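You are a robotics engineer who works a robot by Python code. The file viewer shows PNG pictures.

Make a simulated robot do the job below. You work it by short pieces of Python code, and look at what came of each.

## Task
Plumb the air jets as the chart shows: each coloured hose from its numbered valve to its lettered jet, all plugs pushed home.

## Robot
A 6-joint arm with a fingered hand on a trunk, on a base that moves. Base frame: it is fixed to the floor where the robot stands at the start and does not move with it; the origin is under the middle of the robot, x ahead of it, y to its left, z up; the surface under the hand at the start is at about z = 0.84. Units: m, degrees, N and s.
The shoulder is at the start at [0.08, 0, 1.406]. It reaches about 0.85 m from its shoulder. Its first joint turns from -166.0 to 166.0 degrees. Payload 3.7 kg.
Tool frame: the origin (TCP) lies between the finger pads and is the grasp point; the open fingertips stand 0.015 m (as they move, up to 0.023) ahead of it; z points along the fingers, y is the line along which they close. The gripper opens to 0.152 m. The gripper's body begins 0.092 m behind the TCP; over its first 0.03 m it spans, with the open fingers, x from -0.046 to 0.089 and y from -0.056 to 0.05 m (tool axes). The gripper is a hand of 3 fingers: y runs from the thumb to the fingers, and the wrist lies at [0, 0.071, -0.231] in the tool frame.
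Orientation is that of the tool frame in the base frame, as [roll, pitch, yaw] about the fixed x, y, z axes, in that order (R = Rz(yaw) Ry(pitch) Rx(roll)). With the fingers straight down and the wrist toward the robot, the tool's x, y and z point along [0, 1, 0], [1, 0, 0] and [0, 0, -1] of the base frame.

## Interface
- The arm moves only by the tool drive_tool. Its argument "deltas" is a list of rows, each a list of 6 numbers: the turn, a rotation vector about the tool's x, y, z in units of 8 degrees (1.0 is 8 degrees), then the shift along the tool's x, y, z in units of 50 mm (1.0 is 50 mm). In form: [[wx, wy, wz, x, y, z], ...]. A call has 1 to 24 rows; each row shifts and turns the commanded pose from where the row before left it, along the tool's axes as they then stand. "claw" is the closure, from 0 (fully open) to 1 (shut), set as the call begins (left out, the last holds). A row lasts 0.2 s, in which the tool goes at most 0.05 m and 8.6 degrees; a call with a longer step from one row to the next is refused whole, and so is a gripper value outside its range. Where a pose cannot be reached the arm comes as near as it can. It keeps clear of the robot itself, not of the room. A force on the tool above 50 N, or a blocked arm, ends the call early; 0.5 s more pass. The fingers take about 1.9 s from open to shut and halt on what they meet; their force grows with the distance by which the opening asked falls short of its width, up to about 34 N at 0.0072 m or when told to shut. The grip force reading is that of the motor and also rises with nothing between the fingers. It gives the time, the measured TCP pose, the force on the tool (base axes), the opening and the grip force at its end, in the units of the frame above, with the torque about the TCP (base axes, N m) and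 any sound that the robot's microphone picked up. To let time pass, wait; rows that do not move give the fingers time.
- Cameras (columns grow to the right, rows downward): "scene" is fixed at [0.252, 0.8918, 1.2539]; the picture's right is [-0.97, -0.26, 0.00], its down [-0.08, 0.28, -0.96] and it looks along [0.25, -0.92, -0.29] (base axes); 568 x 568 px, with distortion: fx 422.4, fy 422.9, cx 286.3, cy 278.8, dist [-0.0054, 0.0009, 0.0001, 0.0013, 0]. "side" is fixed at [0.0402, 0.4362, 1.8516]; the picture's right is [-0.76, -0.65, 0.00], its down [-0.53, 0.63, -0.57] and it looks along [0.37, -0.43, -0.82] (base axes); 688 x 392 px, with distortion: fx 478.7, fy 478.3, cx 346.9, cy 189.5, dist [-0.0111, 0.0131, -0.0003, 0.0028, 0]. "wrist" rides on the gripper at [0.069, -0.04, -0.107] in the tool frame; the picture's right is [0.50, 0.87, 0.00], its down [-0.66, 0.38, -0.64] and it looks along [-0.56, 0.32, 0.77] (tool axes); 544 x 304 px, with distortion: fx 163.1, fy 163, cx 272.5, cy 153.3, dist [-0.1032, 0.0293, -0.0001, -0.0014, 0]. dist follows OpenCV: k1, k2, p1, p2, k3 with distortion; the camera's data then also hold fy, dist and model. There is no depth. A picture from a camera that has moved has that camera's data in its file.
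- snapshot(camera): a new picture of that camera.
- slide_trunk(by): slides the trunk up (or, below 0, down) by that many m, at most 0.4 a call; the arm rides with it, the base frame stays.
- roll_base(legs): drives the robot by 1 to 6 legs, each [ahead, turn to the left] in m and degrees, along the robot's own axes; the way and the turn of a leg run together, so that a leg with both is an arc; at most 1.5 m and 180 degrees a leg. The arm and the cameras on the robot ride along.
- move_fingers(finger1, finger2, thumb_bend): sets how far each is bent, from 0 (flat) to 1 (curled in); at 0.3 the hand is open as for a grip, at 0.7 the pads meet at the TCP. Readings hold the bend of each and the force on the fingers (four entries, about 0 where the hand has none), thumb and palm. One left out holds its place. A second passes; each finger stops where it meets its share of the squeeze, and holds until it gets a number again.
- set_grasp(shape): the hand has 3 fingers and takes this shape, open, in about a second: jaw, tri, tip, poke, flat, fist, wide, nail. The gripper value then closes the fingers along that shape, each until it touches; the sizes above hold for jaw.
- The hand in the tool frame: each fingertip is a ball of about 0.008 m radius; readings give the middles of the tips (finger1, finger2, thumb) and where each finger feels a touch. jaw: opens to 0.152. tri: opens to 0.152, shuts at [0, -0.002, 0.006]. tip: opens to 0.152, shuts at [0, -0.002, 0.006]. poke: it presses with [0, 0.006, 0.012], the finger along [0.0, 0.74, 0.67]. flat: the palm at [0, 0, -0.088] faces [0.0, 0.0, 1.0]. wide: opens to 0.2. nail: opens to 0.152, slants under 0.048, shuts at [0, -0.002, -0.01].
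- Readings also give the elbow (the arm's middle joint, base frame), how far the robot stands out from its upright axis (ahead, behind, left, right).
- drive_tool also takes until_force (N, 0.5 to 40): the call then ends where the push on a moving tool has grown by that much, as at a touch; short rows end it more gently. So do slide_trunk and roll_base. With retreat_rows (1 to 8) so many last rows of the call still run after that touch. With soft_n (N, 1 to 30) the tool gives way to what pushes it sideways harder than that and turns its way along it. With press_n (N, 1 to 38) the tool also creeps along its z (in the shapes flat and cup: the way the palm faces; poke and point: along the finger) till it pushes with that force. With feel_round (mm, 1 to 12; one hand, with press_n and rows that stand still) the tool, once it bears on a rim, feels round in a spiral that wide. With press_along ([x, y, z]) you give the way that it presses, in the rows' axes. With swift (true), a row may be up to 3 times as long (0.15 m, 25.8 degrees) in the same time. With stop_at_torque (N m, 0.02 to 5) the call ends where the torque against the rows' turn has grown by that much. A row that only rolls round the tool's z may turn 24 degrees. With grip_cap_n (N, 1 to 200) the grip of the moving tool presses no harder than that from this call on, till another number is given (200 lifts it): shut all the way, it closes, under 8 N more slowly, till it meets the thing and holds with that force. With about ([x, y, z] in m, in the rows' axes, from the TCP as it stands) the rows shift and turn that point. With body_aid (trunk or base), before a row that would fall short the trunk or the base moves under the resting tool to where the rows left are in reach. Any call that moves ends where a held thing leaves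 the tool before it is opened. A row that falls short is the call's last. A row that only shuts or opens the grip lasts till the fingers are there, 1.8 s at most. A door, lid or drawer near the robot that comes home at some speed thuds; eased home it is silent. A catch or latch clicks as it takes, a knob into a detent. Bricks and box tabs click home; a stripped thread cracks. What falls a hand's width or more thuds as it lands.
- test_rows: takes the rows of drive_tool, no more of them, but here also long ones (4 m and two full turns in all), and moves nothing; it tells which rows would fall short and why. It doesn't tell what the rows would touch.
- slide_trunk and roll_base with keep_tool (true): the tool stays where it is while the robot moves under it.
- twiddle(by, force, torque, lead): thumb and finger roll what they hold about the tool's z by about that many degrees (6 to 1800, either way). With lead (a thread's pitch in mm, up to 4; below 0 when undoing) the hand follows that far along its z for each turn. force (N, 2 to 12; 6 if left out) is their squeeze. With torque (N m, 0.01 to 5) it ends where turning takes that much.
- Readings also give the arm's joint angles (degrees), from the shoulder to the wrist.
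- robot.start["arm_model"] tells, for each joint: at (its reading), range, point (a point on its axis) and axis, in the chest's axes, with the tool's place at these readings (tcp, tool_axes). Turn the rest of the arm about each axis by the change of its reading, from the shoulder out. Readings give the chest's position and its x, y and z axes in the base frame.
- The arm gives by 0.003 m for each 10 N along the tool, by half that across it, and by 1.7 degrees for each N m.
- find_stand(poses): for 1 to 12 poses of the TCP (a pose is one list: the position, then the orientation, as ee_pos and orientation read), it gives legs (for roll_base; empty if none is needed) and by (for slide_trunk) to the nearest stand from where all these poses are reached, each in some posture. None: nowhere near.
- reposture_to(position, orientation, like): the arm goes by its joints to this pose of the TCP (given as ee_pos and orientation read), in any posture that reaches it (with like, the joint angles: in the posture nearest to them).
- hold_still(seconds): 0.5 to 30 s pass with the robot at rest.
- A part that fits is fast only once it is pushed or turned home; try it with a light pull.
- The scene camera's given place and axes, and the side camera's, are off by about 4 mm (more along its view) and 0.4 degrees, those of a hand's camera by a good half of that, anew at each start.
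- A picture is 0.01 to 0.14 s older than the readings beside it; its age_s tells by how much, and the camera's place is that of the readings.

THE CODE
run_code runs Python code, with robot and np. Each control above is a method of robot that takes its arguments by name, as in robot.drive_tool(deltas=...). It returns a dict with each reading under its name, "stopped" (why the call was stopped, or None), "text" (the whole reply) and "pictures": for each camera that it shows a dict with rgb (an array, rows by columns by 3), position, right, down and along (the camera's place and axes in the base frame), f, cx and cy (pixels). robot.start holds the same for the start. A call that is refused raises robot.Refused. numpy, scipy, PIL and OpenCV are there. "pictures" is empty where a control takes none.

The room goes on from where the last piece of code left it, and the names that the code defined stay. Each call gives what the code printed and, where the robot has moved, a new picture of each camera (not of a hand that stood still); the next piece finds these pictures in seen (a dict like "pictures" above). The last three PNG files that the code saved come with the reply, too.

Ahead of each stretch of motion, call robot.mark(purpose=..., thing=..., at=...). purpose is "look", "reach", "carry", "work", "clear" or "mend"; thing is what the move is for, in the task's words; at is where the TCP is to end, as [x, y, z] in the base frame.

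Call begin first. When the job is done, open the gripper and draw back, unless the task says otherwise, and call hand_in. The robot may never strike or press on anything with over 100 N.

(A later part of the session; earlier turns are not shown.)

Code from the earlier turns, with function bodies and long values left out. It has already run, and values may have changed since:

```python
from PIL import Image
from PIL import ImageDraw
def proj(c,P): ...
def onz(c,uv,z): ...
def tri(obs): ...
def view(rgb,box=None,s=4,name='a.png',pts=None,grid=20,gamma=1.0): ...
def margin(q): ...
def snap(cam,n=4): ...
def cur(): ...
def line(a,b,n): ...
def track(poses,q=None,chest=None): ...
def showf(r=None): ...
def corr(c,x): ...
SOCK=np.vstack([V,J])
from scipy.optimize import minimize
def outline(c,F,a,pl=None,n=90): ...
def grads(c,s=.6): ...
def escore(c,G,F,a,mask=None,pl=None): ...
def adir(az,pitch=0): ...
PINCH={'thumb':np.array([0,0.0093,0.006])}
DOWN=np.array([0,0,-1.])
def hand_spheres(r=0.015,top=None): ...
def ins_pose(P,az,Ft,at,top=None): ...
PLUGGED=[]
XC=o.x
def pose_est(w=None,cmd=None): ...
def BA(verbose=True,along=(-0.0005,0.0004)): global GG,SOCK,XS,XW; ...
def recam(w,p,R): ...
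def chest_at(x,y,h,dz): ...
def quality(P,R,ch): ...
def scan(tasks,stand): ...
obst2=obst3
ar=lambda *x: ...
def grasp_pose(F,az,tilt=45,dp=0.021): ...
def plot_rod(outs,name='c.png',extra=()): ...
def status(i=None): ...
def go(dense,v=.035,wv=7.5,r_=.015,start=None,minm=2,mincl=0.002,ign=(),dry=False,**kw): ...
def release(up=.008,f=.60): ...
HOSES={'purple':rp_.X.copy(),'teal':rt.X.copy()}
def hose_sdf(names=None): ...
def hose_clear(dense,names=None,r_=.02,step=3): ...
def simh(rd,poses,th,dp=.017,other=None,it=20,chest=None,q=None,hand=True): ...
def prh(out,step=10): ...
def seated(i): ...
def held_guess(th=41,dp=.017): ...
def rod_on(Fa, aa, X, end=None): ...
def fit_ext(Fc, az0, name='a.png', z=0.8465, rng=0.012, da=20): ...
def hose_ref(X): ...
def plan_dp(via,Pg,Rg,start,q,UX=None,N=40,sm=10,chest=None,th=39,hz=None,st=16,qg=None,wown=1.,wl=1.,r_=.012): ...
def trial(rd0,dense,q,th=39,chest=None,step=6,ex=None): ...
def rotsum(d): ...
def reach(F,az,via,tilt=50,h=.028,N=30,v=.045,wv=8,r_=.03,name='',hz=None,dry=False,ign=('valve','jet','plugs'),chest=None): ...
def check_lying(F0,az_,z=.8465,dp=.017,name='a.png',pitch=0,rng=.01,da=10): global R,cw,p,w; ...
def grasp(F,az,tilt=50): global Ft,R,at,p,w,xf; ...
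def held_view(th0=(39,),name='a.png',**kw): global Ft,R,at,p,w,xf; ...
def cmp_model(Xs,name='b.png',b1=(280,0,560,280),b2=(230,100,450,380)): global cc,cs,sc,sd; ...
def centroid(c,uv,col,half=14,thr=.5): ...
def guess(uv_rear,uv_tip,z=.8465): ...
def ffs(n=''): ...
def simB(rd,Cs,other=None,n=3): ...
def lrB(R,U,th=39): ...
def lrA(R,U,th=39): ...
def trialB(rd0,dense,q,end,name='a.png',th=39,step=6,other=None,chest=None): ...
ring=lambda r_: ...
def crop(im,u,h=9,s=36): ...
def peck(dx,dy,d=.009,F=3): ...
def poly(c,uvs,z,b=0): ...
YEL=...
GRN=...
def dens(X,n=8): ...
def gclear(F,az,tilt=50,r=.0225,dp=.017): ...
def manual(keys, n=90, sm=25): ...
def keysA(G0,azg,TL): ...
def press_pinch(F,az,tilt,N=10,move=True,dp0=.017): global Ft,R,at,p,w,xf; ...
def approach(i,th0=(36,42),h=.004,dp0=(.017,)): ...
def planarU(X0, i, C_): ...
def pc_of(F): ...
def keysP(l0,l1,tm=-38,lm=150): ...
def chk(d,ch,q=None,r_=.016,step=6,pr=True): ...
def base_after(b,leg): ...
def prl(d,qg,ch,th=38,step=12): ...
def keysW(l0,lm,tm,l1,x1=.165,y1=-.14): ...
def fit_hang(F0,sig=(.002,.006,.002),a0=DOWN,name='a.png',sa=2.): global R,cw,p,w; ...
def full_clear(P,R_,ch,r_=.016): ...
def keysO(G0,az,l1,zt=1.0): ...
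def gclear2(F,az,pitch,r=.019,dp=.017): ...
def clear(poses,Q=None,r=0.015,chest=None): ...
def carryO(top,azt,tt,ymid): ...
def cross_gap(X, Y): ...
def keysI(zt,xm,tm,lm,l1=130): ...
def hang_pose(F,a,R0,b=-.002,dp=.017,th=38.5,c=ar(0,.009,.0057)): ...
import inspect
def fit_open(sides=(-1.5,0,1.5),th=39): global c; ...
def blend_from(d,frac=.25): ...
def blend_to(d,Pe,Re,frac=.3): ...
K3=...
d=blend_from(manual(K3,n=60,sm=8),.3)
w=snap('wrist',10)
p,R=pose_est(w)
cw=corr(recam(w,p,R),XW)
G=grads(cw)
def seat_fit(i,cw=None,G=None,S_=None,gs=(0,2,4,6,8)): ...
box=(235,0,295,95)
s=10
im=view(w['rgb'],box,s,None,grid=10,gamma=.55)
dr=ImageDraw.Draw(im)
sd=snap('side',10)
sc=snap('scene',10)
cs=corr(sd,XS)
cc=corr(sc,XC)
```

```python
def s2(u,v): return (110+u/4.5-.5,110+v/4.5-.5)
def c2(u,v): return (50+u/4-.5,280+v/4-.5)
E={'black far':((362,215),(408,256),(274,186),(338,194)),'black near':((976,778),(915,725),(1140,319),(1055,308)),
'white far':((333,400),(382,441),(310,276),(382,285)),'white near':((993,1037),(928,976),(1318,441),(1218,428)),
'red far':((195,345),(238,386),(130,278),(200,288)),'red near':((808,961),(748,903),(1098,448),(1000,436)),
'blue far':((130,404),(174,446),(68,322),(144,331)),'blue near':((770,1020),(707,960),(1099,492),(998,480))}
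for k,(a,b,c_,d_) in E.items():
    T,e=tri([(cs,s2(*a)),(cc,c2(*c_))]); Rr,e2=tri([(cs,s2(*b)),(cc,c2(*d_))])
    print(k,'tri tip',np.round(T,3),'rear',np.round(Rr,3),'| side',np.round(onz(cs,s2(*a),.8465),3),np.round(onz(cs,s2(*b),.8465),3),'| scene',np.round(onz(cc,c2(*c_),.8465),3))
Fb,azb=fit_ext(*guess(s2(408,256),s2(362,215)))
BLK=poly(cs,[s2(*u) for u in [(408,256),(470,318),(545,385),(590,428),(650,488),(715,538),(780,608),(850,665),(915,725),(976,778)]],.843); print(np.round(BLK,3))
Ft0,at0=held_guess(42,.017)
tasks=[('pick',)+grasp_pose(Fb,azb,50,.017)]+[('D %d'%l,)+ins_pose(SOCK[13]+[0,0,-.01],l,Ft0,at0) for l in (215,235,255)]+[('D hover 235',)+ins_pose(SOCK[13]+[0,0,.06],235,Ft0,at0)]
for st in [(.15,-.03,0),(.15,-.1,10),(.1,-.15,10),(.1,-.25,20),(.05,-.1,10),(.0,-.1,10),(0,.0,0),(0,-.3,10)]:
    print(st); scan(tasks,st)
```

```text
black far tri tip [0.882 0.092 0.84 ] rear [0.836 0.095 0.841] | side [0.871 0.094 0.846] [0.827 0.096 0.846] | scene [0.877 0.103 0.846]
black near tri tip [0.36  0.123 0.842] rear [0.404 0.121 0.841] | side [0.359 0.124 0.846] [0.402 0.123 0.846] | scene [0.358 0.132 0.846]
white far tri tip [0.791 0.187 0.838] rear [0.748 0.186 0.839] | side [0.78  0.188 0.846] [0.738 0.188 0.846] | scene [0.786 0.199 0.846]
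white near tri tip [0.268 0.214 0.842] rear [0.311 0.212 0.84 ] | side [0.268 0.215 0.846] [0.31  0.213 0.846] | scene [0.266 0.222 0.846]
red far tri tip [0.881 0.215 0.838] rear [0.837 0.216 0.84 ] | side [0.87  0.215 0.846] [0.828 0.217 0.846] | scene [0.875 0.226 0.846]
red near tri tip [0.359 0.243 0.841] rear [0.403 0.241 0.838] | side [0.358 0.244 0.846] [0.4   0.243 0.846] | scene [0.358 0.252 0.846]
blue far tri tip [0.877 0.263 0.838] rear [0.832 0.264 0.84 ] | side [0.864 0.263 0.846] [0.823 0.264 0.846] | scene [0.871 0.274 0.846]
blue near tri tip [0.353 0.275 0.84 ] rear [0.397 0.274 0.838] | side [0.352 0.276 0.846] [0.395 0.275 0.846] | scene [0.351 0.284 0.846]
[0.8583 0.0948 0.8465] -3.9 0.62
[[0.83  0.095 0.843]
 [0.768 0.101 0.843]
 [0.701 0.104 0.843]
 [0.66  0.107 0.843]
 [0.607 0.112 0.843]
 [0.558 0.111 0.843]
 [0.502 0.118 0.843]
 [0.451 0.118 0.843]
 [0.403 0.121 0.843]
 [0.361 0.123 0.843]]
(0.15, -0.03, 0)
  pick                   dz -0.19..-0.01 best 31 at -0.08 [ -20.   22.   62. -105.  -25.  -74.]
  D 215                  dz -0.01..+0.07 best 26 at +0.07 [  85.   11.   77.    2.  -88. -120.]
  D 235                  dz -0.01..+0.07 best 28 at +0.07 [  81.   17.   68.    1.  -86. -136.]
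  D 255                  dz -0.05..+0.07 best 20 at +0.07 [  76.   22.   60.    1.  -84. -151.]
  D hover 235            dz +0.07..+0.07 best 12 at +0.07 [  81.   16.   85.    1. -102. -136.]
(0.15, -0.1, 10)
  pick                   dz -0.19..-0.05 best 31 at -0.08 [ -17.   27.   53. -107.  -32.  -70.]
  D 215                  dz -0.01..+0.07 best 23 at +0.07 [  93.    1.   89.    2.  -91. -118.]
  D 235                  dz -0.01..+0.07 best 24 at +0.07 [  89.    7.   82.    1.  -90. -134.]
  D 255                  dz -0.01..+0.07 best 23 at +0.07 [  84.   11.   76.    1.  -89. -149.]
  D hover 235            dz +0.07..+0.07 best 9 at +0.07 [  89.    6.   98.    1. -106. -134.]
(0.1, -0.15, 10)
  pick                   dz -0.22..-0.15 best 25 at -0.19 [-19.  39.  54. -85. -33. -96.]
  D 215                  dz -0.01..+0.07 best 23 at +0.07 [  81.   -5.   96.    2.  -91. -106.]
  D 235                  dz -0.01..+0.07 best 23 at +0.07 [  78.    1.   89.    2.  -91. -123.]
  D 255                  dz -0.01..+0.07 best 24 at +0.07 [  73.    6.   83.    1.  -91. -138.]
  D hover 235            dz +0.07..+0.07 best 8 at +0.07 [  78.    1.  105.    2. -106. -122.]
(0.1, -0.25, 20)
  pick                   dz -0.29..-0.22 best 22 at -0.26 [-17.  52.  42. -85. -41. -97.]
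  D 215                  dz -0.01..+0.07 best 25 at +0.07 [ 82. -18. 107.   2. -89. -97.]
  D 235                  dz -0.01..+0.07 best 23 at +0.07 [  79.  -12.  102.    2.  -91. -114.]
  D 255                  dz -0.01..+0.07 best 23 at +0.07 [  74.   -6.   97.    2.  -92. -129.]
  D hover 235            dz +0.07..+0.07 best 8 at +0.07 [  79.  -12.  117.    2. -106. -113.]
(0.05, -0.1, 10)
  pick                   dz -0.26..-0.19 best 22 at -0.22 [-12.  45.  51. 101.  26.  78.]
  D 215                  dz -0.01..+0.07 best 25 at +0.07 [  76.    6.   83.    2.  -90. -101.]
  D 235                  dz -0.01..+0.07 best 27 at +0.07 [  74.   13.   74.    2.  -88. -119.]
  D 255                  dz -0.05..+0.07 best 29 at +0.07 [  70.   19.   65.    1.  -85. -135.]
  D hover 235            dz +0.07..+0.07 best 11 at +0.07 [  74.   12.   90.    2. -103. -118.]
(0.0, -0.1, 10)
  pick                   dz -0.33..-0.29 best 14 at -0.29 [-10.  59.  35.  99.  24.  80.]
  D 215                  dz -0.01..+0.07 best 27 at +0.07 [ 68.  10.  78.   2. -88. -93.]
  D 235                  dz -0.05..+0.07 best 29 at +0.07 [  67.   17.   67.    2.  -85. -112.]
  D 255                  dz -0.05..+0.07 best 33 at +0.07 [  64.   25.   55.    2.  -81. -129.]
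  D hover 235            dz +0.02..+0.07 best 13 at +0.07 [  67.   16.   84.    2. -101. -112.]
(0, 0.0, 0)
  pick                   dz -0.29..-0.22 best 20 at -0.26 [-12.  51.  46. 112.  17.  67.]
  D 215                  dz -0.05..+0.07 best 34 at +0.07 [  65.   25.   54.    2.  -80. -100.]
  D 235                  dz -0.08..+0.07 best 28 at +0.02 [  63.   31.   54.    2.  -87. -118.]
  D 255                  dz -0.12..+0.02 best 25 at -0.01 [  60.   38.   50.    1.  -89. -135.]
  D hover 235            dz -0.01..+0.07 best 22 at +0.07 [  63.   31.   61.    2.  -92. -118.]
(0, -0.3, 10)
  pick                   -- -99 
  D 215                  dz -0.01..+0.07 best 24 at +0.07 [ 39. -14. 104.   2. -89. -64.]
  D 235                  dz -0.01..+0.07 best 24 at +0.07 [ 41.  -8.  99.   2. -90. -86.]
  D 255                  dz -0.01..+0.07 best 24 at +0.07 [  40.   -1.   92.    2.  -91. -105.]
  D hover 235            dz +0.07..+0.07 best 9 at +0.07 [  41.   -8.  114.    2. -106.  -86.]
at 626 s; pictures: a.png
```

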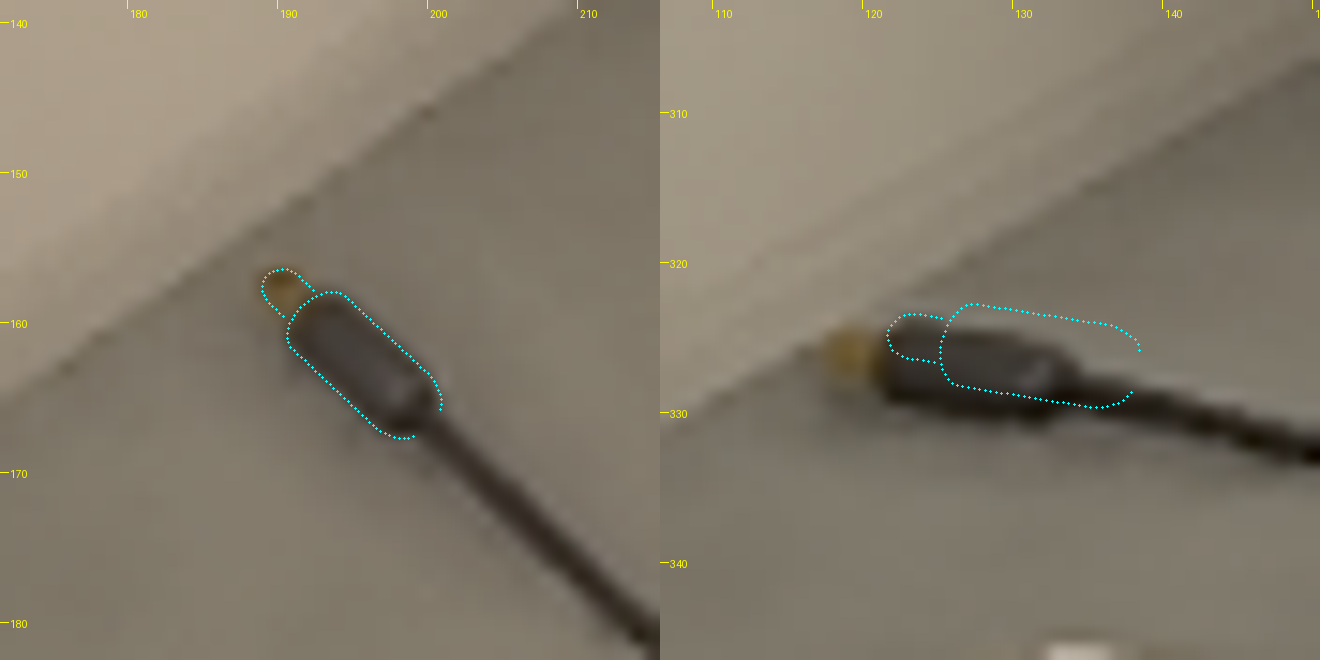

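```python
import copy,time
# current shapes of the plugged hoses (approx.)
def tri_curve(pairs): return np.array([tri([(cs,a),(cc,b)])[0] for a,b in pairs])
HOSES['orange']=dens(np.array([SOCK[6],SOCK[6]+[0,0,.05],[.545,-.455,.975],[.515,-.49,1.02],[.45,-.53,1.035],[.385,-.555,1.02],[.345,-.56,.98],[.342,-.535,.935],SOCK[18]+[0,0,.03],SOCK[18]]),3)
HOSES['teal']=dens(np.array([SOCK[9],SOCK[9]+[0,0,.03],[.49,-.585,.895],[.43,-.615,.90],[.37,-.62,.925],[.35,-.57,.945],[.352,-.49,.945],SOCK[17]+[0,0,.05],SOCK[17]]),3)
hzf=hose_sdf()
def ov_hoses(names=None):
    i1=view(cs['rgb'],(330,0,540,200),4,None,gamma=.8); i2=view(cc['rgb'],(260,170,420,330),5,None,gamma=.8)
    for im,c_,bx,s in ((i1,cs,(330,0),4),(i2,cc,(260,170),5)):
        dr=ImageDraw.Draw(im)
        for n in (names or HOSES):
            for u in proj(c_,HOSES[n]):
                X=(u[0]+.5-bx[0])*s;Y=(u[1]+.5-bx[1])*s; dr.ellipse([X-1.5,Y-1.5,X+1.5,Y+1.5],fill=(255,255,255))
    W=Image.new('RGB',(i1.width+i2.width,800)); W.paste(i1,(0,0)); W.paste(i2,(i1.width,0)); W.save('b.png')
ov_hoses()
Fb=ar(.864,.099,.8465); azb=-3.5
BLK2=BLK+[.003,.004,0]
D_=SOCK[13]; st=(.17,-.02,0); chT=chest_at(*st,.068)
def evalc(keys,F,az,X,ch,ends=(None,0),name='a.png',step=7,th=41,n=90,sm=20,q=None):
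    d=manual(keys,n=n,sm=sm); q=quality(*d[-1],ch)[1] if q is None else q
    Qr=track(d[::-1],q=q,chest=ch)[::-1]; 
    print('margins',np.round([margin(x) for x in Qr[::step]]),'q3min',np.round(np.nanmin(Qr[:,2])),'step',np.round(np.nanmax(np.abs(np.diff(Qr,axis=0)))),clear(d,Qr,.016,ch))
    print(np.round(Qr[::step*2]))
    outs=[]
    for e in ends:
        rd=rod_on(F,adir(az),X,e); P0,R0=grasp_pose(F,az,50,.017); pre=line((P0,R0),d[0],max(2,int(np.linalg.norm(P0-d[0][0])/.012)))
        simh(rd,pre,th,hand=False,chest=ch,q=Qr[0]); o=simh(rd,d[::2]+[d[-1]]*3,th,chest=ch,q=Qr[0]); print('end',e); prh(o,step//2+1); outs.append(o)
    plot_rod(outs[0][::5]+[outs[0][-1]],name,extra=list(HOSES.values())+[GRN,YEL]+[o[-1][2] for o in outs[1:]]); return d,outs
t0=time.time()
Kb=[(ar(.83,.097,1.02),-3.5,50),(ar(.78,.08,1.16),-8,50),(ar(.70,.02,1.21),-22,35),(ar(.60,-.10,1.17),-50,5),(ar(.48,-.22,1.08),-85,-25),(ar(.39,-.30,.99),-115,-38),(D_+[0,0,.075],-125,-41),(D_+[0,0,.05],-125,-41)]
d,outs=evalc(Kb,Fb,azb,BLK2[1:],chT); print(time.time()-t0)
```

```text
margins [ 69.  48.  32.  21.  13.  10.   1.  -7. -10.  -9.  -5.   1.  10.] q3min 78.0 step 5.0 {'jet': (0.0416, 89, 0), 'plugs': (0.0273, 89, 10)}
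[[ -20.   14.   78.  -86.  -24.  -94.]
 [ -22.   11.  110.  -48.  -43. -140.]
 [ -21.   17.  132.  -42.  -84. -159.]
 [  -2.   22.  135.  -38. -114. -162.]
 [  26.   19.  130.  -23. -125. -154.]
 [  56.   15.  114.   -8. -120. -145.]
 [  79.   15.   90.   -0. -105. -139.]]
end None
[0.829 0.097 1.031] kap  10.6 side  -0.1 hand 0.006 (0, 26) mid [0.625 0.11  0.917] tail [0.396 0.126 0.846] az  176 pitch  -6
[0.804 0.088 1.102] kap  12.9 side   0.1 hand 0.006 (0, 26) mid [0.618 0.106 0.964] tail [0.408 0.125 0.849] az  175 pitch -15
[0.774 0.074 1.166] kap  14.8 side   0.2 hand 0.007 (0, 26) mid [0.604 0.1   1.014] tail [0.425 0.122 0.855] az  172 pitch -30
[0.725 0.037 1.204] kap  17.6 side   0.3 hand 0.007 (0, 26) mid [0.568 0.084 1.052] tail [0.426 0.12  0.859] az  166 pitch -44
[ 0.677 -0.013  1.209] kap  18.1 side   0.1 hand 0.007 (0, 26) mid [0.531 0.067 1.072] tail [0.424 0.118 0.861] az  155 pitch -53
[ 0.631 -0.072  1.189] kap  18.1 side  -0.1 hand 0.007 (0, 26) mid [0.501 0.048 1.08 ] tail [0.421 0.116 0.862] az  140 pitch -58
[ 0.584 -0.127  1.162] kap  18.6 side  -0.1 hand 0.007 (0, 26) mid [0.482 0.025 1.078] tail [0.418 0.114 0.862] az  126 pitch -58
[ 0.535 -0.177  1.125] kap  18.7 side  -0.0 hand 0.007 (0, 26) mid [ 0.47  -0.001  1.068] tail [0.417 0.112 0.861] az  116 pitch -53
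[ 0.486 -0.225  1.086] kap  21.0 side   1.1 hand 0.008 (0, 26) mid [ 0.455 -0.041  1.045] tail [0.416 0.108 0.858] az  105 pitch -42
[ 0.437 -0.267  1.041] kap  23.2 side   4.1 hand 0.008 (0, 26) mid [ 0.433 -0.078  1.012] tail [0.414 0.104 0.855] az   96 pitch -31
[ 0.39  -0.305  0.994] kap  22.1 side   7.7 hand 0.008 (0, 26) mid [ 0.406 -0.116  0.985] tail [0.412 0.086 0.852] az   88 pitch -23
[ 0.355 -0.328  0.934] kap  19.7 side  10.1 hand 0.008 (0, 26) mid [ 0.383 -0.139  0.947] tail [0.409 0.079 0.848] az   83 pitch -12
[ 0.352 -0.329  0.926] kap  19.1 side  10.0 hand 0.008 (0, 26) mid [ 0.381 -0.14   0.942] tail [0.409 0.079 0.848] az   82 pitch -11
end 0
[0.829 0.097 1.031] kap  61.4 side  -0.4 hand 0.018 (0, 27) mid [0.642 0.11  0.889] tail [0.405 0.125 0.846] az  176 pitch   0
[0.804 0.088 1.102] kap  72.4 side   0.4 hand 0.021 (0, 27) mid [0.645 0.103 0.928] tail [0.42  0.124 0.847] az  174 pitch  -7
[0.774 0.074 1.166] kap  81.4 side   0.9 hand 0.021 (0, 2) mid [0.645 0.093 0.97 ] tail [0.44  0.121 0.849] az  172 pitch -15
[0.725 0.037 1.204] kap  89.4 side   0.8 hand 0.019 (0, 1) mid [0.623 0.067 0.996] tail [0.44  0.118 0.852] az  164 pitch -21
[ 0.677 -0.013  1.209] kap  89.7 side  -0.2 hand 0.016 (0, 12) mid [0.604 0.027 0.994] tail [0.439 0.114 0.85 ] az  152 pitch -18
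[ 0.631 -0.072  1.189] kap  80.8 side  -0.9 hand 0.013 (0, 12) mid [ 0.579 -0.022  0.975] tail [0.437 0.109 0.847] az  137 pitch -10
[ 0.584 -0.127  1.162] kap  67.4 side  -2.2 hand 0.010 (0, 12) mid [ 0.548 -0.064  0.952] tail [0.437 0.108 0.846] az  123 pitch  -5
[ 0.535 -0.177  1.125] kap  55.5 side  -5.7 hand 0.007 (0, 12) mid [ 0.519 -0.094  0.923] tail [0.437 0.109 0.846] az  117 pitch   0
[ 0.486 -0.225  1.086] kap  49.7 side  -1.7 hand 0.007 (0, 12) mid [ 0.477 -0.115  0.899] tail [0.443 0.111 0.847] az  100 pitch   2
[ 0.437 -0.267  1.041] kap  52.9 side   0.3 hand 0.008 (0, 0) mid [ 0.452 -0.124  0.877] tail [0.445 0.111 0.847] az   95 pitch   2
[ 0.39  -0.305  0.994] kap  63.0 side  13.5 hand 0.008 (0, 0) mid [ 0.424 -0.127  0.867] tail [0.448 0.111 0.847] az   86 pitch   2
[ 0.355 -0.328  0.934] kap  69.9 side  24.5 hand 0.008 (0, 0) mid [ 0.409 -0.128  0.85 ] tail [0.45  0.11  0.847] az   82 pitch   1
[ 0.352 -0.329  0.926] kap  70.1 side  24.8 hand 0.008 (0, 0) mid [ 0.409 -0.128  0.847] tail [0.45  0.11  0.847] az   82 pitch   1
1.2378506660461426
at 626 s; pictures: b.png, a.png
```

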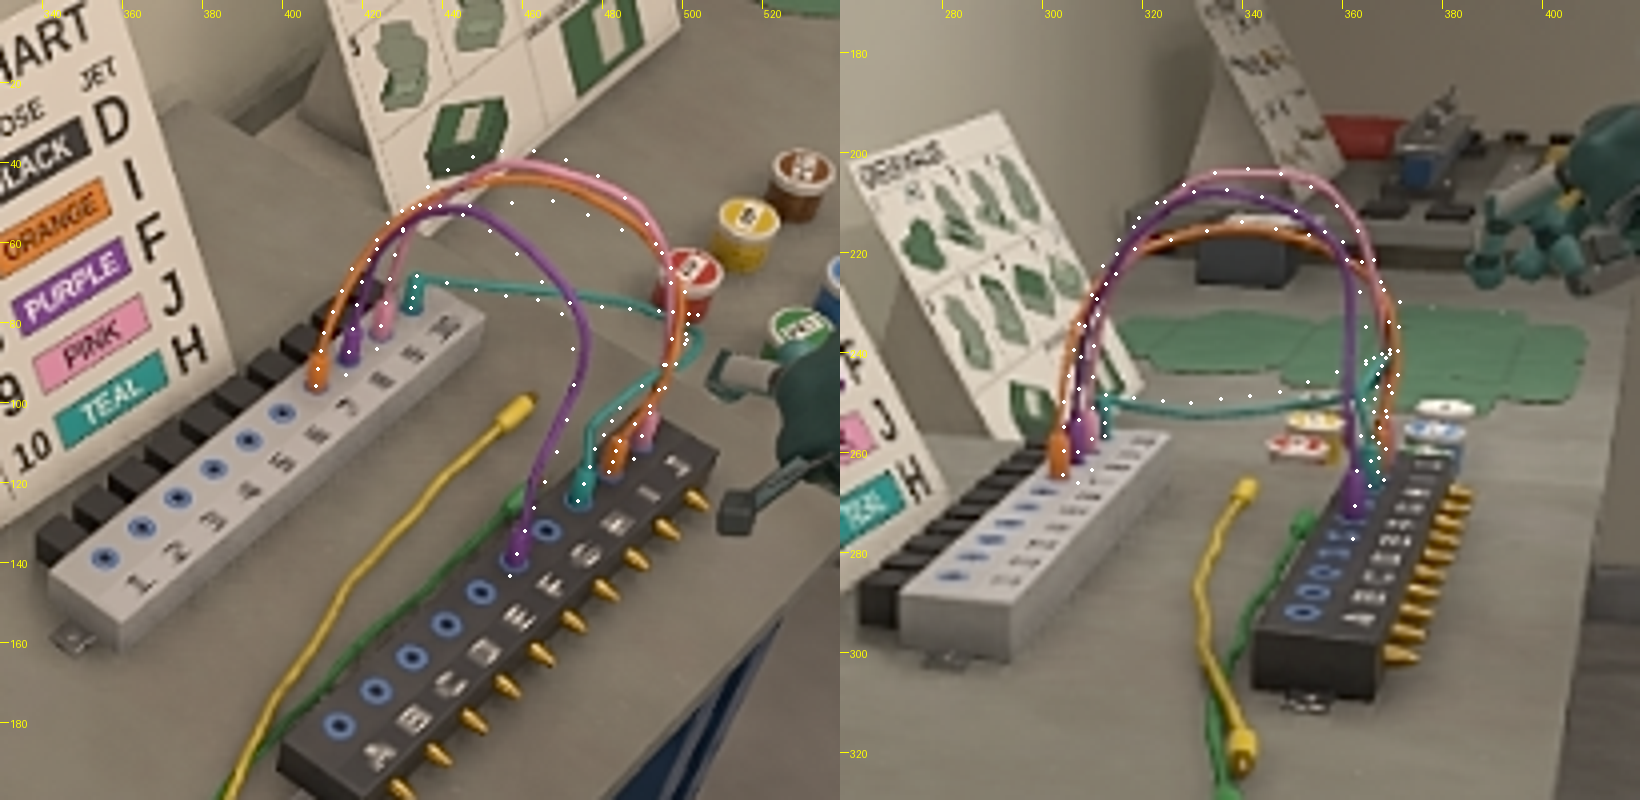

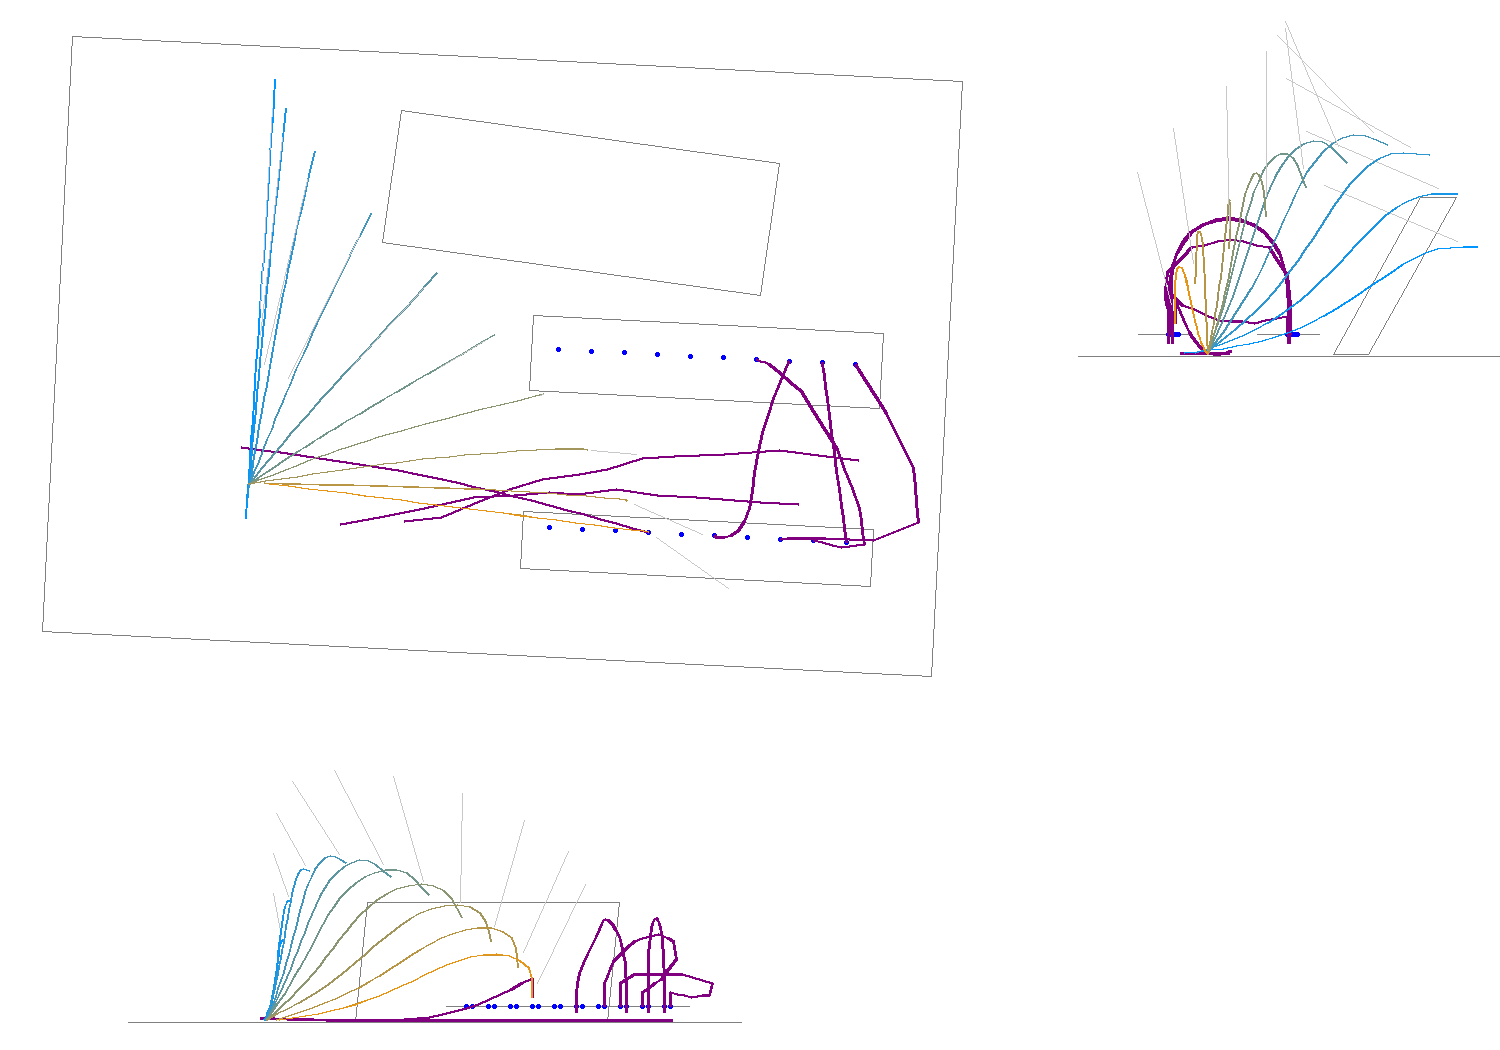

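```python
def hclear(P,R_,r_=.016):
    hp,hr=hand_spheres(r_); A=hp@R_.T+P
    L=np.vstack([np.linspace(A[k],A[k+1],4) for k in (0,1,2,4,5,6,8,9,10)]+[A[12:]]); lr=np.concatenate([np.linspace(hr[k],hr[k+1],4) for k in (0,1,2,4,5,6,8,9,10)]+[hr[12:]])
    dd=hzf(L)-lr; o={k:round(float((v-lr).min()),3) for k,v in obst2(L).items() if (v-lr).min()<.012}
    return round(float(dd.min()),3),int(dd.argmin()),o
for i,ls in ((13,range(110,275,10)),(5,list(range(60,200,15))+list(range(290,345,6)))):
    for l in ls:
        print(i,l,[hclear(*ins_pose(SOCK[i]+[0,0,-.004],l,*held_guess(th,.016))) for th in (38,48)])
```

```text
13 110 [(0.059, 15, {'jet': 0.001}), (0.06, 12, {'jet': 0.001})]
13 120 [(0.054, 15, {'jet': 0.001}), (0.056, 15, {'jet': 0.001})]
13 130 [(0.05, 15, {'jet': 0.001}), (0.051, 15, {'jet': 0.001})]
13 140 [(0.045, 15, {'jet': 0.001}), (0.047, 15, {'jet': 0.001})]
13 150 [(0.04, 17, {'jet': 0.001}), (0.043, 15, {'jet': 0.001})]
13 160 [(0.033, 19, {'jet': 0.001}), (0.038, 17, {'jet': 0.001})]
13 170 [(0.026, 19, {'jet': 0.001}), (0.03, 19, {'jet': 0.001})]
13 180 [(0.02, 19, {'jet': 0.001}), (0.023, 19, {'jet': 0.001})]
13 190 [(0.016, 19, {'jet': 0.001, 'plugs': 0.011}), (0.017, 19, {'jet': 0.001, 'plugs': 0.011})]
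13 200 [(0.016, 21, {'jet': 0.001, 'plugs': 0.011}), (0.013, 19, {'jet': 0.001, 'plugs': 0.007})]
13 210 [(0.013, 22, {'jet': 0.001}), (0.01, 21, {'jet': 0.001, 'plugs': 0.008})]
13 220 [(0.009, 23, {'jet': 0.001}), (0.005, 22, {'jet': 0.001, 'plugs': 0.008})]
13 230 [(0.005, 23, {'jet': 0.001}), (-0.003, 23, {'jet': 0.001, 'plugs': 0.01})]
13 240 [(-0.007, 36, {'jet': 0.001}), (-0.006, 23, {'jet': 0.001})]
13 250 [(-0.022, 36, {'jet': 0.001, 'plugs': 0.003}), (-0.015, 36, {'jet': 0.001, 'plugs': 0.002})]
13 260 [(-0.037, 36, {'jet': 0.001, 'plugs': -0.008}), (-0.025, 36, {'jet': 0.001, 'plugs': -0.009})]
13 270 [(-0.043, 36, {'jet': 0.001, 'plugs': -0.011}), (-0.027, 36, {'jet': 0.001, 'plugs': -0.013})]
5 60 [(0.024, 1, {'valve': 0.001, 'chart': 0.003}), (0.024, 0, {'valve': 0.001, 'chart': -0.01})]
5 75 [(0.028, 0, {'valve': 0.001}), (0.027, 0, {'valve': 0.001})]
5 90 [(0.03, 12, {'valve': 0.001}), (0.029, 12, {'valve': 0.001})]
5 105 [(0.026, 12, {'valve': 0.001}), (0.026, 12, {'valve': 0.001})]
5 120 [(0.022, 14, {'valve': 0.001}), (0.022, 12, {'valve': 0.001})]
5 135 [(0.015, 15, {'valve': 0.001, 'plugs': 0.011}), (0.017, 14, {'valve': 0.001})]
5 150 [(0.008, 15, {'valve': 0.001, 'plugs': 0.004}), (0.01, 15, {'valve': 0.001, 'plugs': 0.006})]
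5 165 [(0.002, 15, {'valve': 0.001, 'plugs': -0.002}), (0.003, 15, {'valve': 0.001, 'plugs': -0.001})]
5 180 [(-0.006, 17, {'valve': 0.001, 'plugs': -0.01}), (-0.007, 39, {'valve': 0.001, 'plugs': -0.007})]
5 195 [(-0.01, 18, {'valve': 0.001, 'plugs': -0.013}), (-0.025, 39, {'valve': 0.001, 'plugs': -0.015})]
5 290 [(-0.005, 36, {'valve': 0.001, 'plugs': -0.002}), (-0.01, 11, {'valve': 0.001, 'plugs': -0.005})]
5 296 [(-0.005, 11, {'valve': 0.001, 'plugs': 0.001}), (-0.012, 11, {'valve': 0.001, 'plugs': -0.012})]
5 302 [(-0.006, 10, {'valve': 0.001, 'plugs': 0.004}), (-0.006, 11, {'valve': 0.001, 'plugs': -0.01})]
5 308 [(-0.007, 10, {'valve': 0.001, 'plugs': 0.003}), (-0.003, 10, {'valve': 0.001, 'plugs': -0.0})]
5 314 [(-0.006, 9, {'valve': 0.001, 'plugs': -0.0}), (-0.001, 9, {'valve': 0.001, 'plugs': -0.004})]
5 320 [(-0.008, 9, {'valve': 0.001, 'plugs': -0.004}), (-0.004, 6, {'valve': 0.001, 'chart': 0.008, 'plugs': -0.008})]
5 326 [(-0.007, 9, {'valve': 0.001, 'plugs': -0.008}), (-0.007, 6, {'valve': 0.001, 'chart': -0.0, 'plugs': -0.011})]
5 332 [(-0.008, 6, {'valve': 0.001, 'plugs': -0.012}), (-0.009, 6, {'valve': 0.001, 'chart': -0.006, 'plugs': -0.013})]
5 338 [(-0.01, 6, {'valve': 0.001, 'chart': 0.011, 'plugs': -0.012}), (-0.01, 5, {'valve': 0.001, 'chart': -0.01, 'plugs': -0.014})]
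5 344 [(-0.01, 6, {'valve': 0.001, 'chart': 0.009, 'plugs': -0.013}), (-0.008, 5, {'valve': 0.001, 'chart': -0.011, 'plugs': -0.013})]
at 626 s; pictures: none, as the robot has not moved
```

```python
st=(.15,-.02,0); chT=chest_at(*st,.068)
Kb=[(ar(.84,.097,1.02),-3.5,55),(ar(.84,.085,1.17),-7,72),(ar(.83,.04,1.27),-16,80),(ar(.77,-.06,1.28),-38,75),(ar(.68,-.17,1.24),-65,55),(ar(.56,-.245,1.16),-92,20),(ar(.45,-.27,1.06),-112,-15),(ar(.385,-.30,.985),-123,-35),(D_+[0,0,.075],-125,-41),(D_+[0,0,.05],-125,-41)]
d,outs=evalc(Kb,Fb,azb,BLK2[1:],chT,n=110)
```

```text
margins [51. 54. 54. 54. 47. 41. 37. 33. 31. 26. 14.  3. -3. -3.  3. 12.] q3min 66.0 step 3.0 {'jet': (0.0416, 109, 0), 'plugs': (0.0273, 109, 10)}
[[ -19.   19.   66. -113.  -25.  -67.]
 [ -20.   16.   86. -110.  -27.  -77.]
 [ -19.   17.  100. -101.  -32.  -96.]
 [ -18.   16.  110.  -91.  -52. -120.]
 [ -10.   19.  116.  -82.  -76. -136.]
 [   7.   22.  121.  -68. -101. -143.]
 [  34.   18.  122.  -41. -118. -137.]
 [  66.   13.  106.   -9. -112. -131.]]
end None
[0.838 0.097 1.031] kap   9.4 side  -0.0 hand 0.005 (0, 26) mid [0.636 0.11  0.913] tail [0.405 0.125 0.846] az  176 pitch  -6
[0.837 0.091 1.105] kap   9.9 side   0.1 hand 0.005 (0, 26) mid [0.659 0.106 0.954] tail [0.444 0.122 0.848] az  175 pitch -12
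[0.834 0.082 1.177] kap   9.8 side   0.2 hand 0.005 (0, 26) mid [0.681 0.1   1.001] tail [0.493 0.118 0.853] az  174 pitch -25
[0.827 0.056 1.244] kap  10.3 side   0.2 hand 0.005 (0, 26) mid [0.701 0.082 1.05 ] tail [0.556 0.107 0.859] az  170 pitch -42
[0.805 0.01  1.281] kap  11.2 side   0.0 hand 0.006 (0, 26) mid [0.701 0.053 1.078] tail [0.598 0.094 0.862] az  158 pitch -56
[ 0.768 -0.052  1.286] kap  12.3 side  -0.3 hand 0.006 (0, 26) mid [0.679 0.019 1.084] tail [0.604 0.085 0.863] az  138 pitch -59
[ 0.725 -0.109  1.271] kap  12.6 side  -0.3 hand 0.006 (0, 26) mid [ 0.65 -0.01  1.08] tail [0.602 0.081 0.862] az  116 pitch -56
[ 0.68  -0.163  1.249] kap  14.3 side  -0.4 hand 0.006 (0, 26) mid [ 0.625 -0.033  1.072] tail [0.599 0.079 0.861] az  101 pitch -52
[ 0.628 -0.204  1.216] kap  14.9 side   0.1 hand 0.007 (0, 26) mid [ 0.594 -0.049  1.063] tail [0.595 0.077 0.859] az   86 pitch -46
[ 0.573 -0.24   1.177] kap  17.3 side  -0.3 hand 0.007 (0, 26) mid [ 0.575 -0.064  1.053] tail [0.594 0.077 0.858] az   81 pitch -43
[ 0.517 -0.261  1.13 ] kap  18.6 side  -0.3 hand 0.007 (0, 26) mid [ 0.553 -0.077  1.038] tail [0.592 0.076 0.857] az   75 pitch -38
[ 0.461 -0.276  1.078] kap  21.9 side  -0.2 hand 0.008 (0, 26) mid [ 0.528 -0.093  1.017] tail [0.59  0.075 0.855] az   69 pitch -32
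[ 0.41  -0.295  1.023] kap  23.1 side   0.6 hand 0.008 (0, 26) mid [ 0.497 -0.12   0.993] tail [0.581 0.058 0.853] az   64 pitch -25
[ 0.367 -0.319  0.966] kap  23.0 side   1.6 hand 0.008 (0, 26) mid [ 0.463 -0.151  0.965] tail [0.566 0.034 0.85 ] az   60 pitch -17
[ 0.352 -0.329  0.926] kap  22.7 side   1.8 hand 0.008 (0, 26) mid [ 0.451 -0.162  0.94 ] tail [0.564 0.03  0.848] az   59 pitch -11
[ 0.352 -0.329  0.926] kap  22.6 side   1.8 hand 0.008 (0, 26) mid [ 0.451 -0.163  0.94 ] tail [0.563 0.029 0.848] az   59 pitch -11
end 0
[0.838 0.097 1.031] kap  55.1 side  -0.3 hand 0.017 (0, 26) mid [0.651 0.109 0.888] tail [0.415 0.125 0.846] az  176 pitch   0
[0.837 0.091 1.105] kap  57.6 side   0.6 hand 0.017 (0, 26) mid [0.68  0.104 0.929] tail [0.456 0.122 0.847] az  175 pitch  -7
[0.834 0.082 1.177] kap  59.4 side   1.1 hand 0.018 (0, 26) mid [0.712 0.095 0.976] tail [0.51  0.116 0.85 ] az  174 pitch -17
[0.827 0.056 1.244] kap  61.2 side   1.0 hand 0.018 (0, 27) mid [0.736 0.074 1.027] tail [0.571 0.105 0.856] az  169 pitch -33
[0.805 0.01  1.281] kap  64.5 side  -0.1 hand 0.019 (0, 27) mid [0.736 0.039 1.057] tail [0.608 0.092 0.859] az  157 pitch -45
[ 0.768 -0.052  1.286] kap  69.5 side  -2.1 hand 0.020 (0, 27) mid [ 0.713 -0.003  1.06 ] tail [0.611 0.084 0.86 ] az  139 pitch -46
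[ 0.725 -0.109  1.271] kap  78.5 side  -3.4 hand 0.020 (0, 14) mid [ 0.687 -0.047  1.047] tail [0.609 0.079 0.858] az  121 pitch -39
[ 0.68  -0.163  1.249] kap  84.5 side  -4.3 hand 0.020 (0, 13) mid [ 0.654 -0.081  1.03 ] tail [0.606 0.075 0.856] az  107 pitch -33
[ 0.628 -0.204  1.216] kap  90.1 side  -4.2 hand 0.018 (0, 13) mid [ 0.619 -0.111  1.002] tail [0.602 0.072 0.852] az   95 pitch -22
[ 0.573 -0.24   1.177] kap  90.5 side  -3.7 hand 0.017 (0, 12) mid [ 0.582 -0.129  0.975] tail [0.599 0.071 0.849] az   85 pitch -14
[ 0.517 -0.261  1.13 ] kap  85.3 side  -4.0 hand 0.014 (0, 12) mid [ 0.548 -0.141  0.939] tail [0.597 0.071 0.846] az   78 pitch  -6
[ 0.461 -0.276  1.078] kap  76.4 side  -3.5 hand 0.011 (0, 12) mid [ 0.517 -0.145  0.905] tail [0.597 0.07  0.846] az   71 pitch   0
[ 0.41  -0.295  1.023] kap  73.2 side  -1.3 hand 0.011 (0, 12) mid [ 0.494 -0.143  0.882] tail [0.599 0.069 0.847] az   66 pitch   1
[ 0.367 -0.319  0.966] kap  76.3 side   3.3 hand 0.011 (0, 0) mid [ 0.472 -0.145  0.869] tail [0.596 0.062 0.847] az   59 pitch   1
[ 0.352 -0.329  0.926] kap  79.2 side   4.0 hand 0.012 (0, 0) mid [ 0.467 -0.148  0.854] tail [0.594 0.058 0.847] az   58 pitch   1
[ 0.352 -0.329  0.926] kap  79.1 side   4.0 hand 0.012 (0, 0) mid [ 0.467 -0.148  0.854] tail [0.594 0.058 0.847] az   58 pitch   1
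at 626 s; pictures: a.png
```

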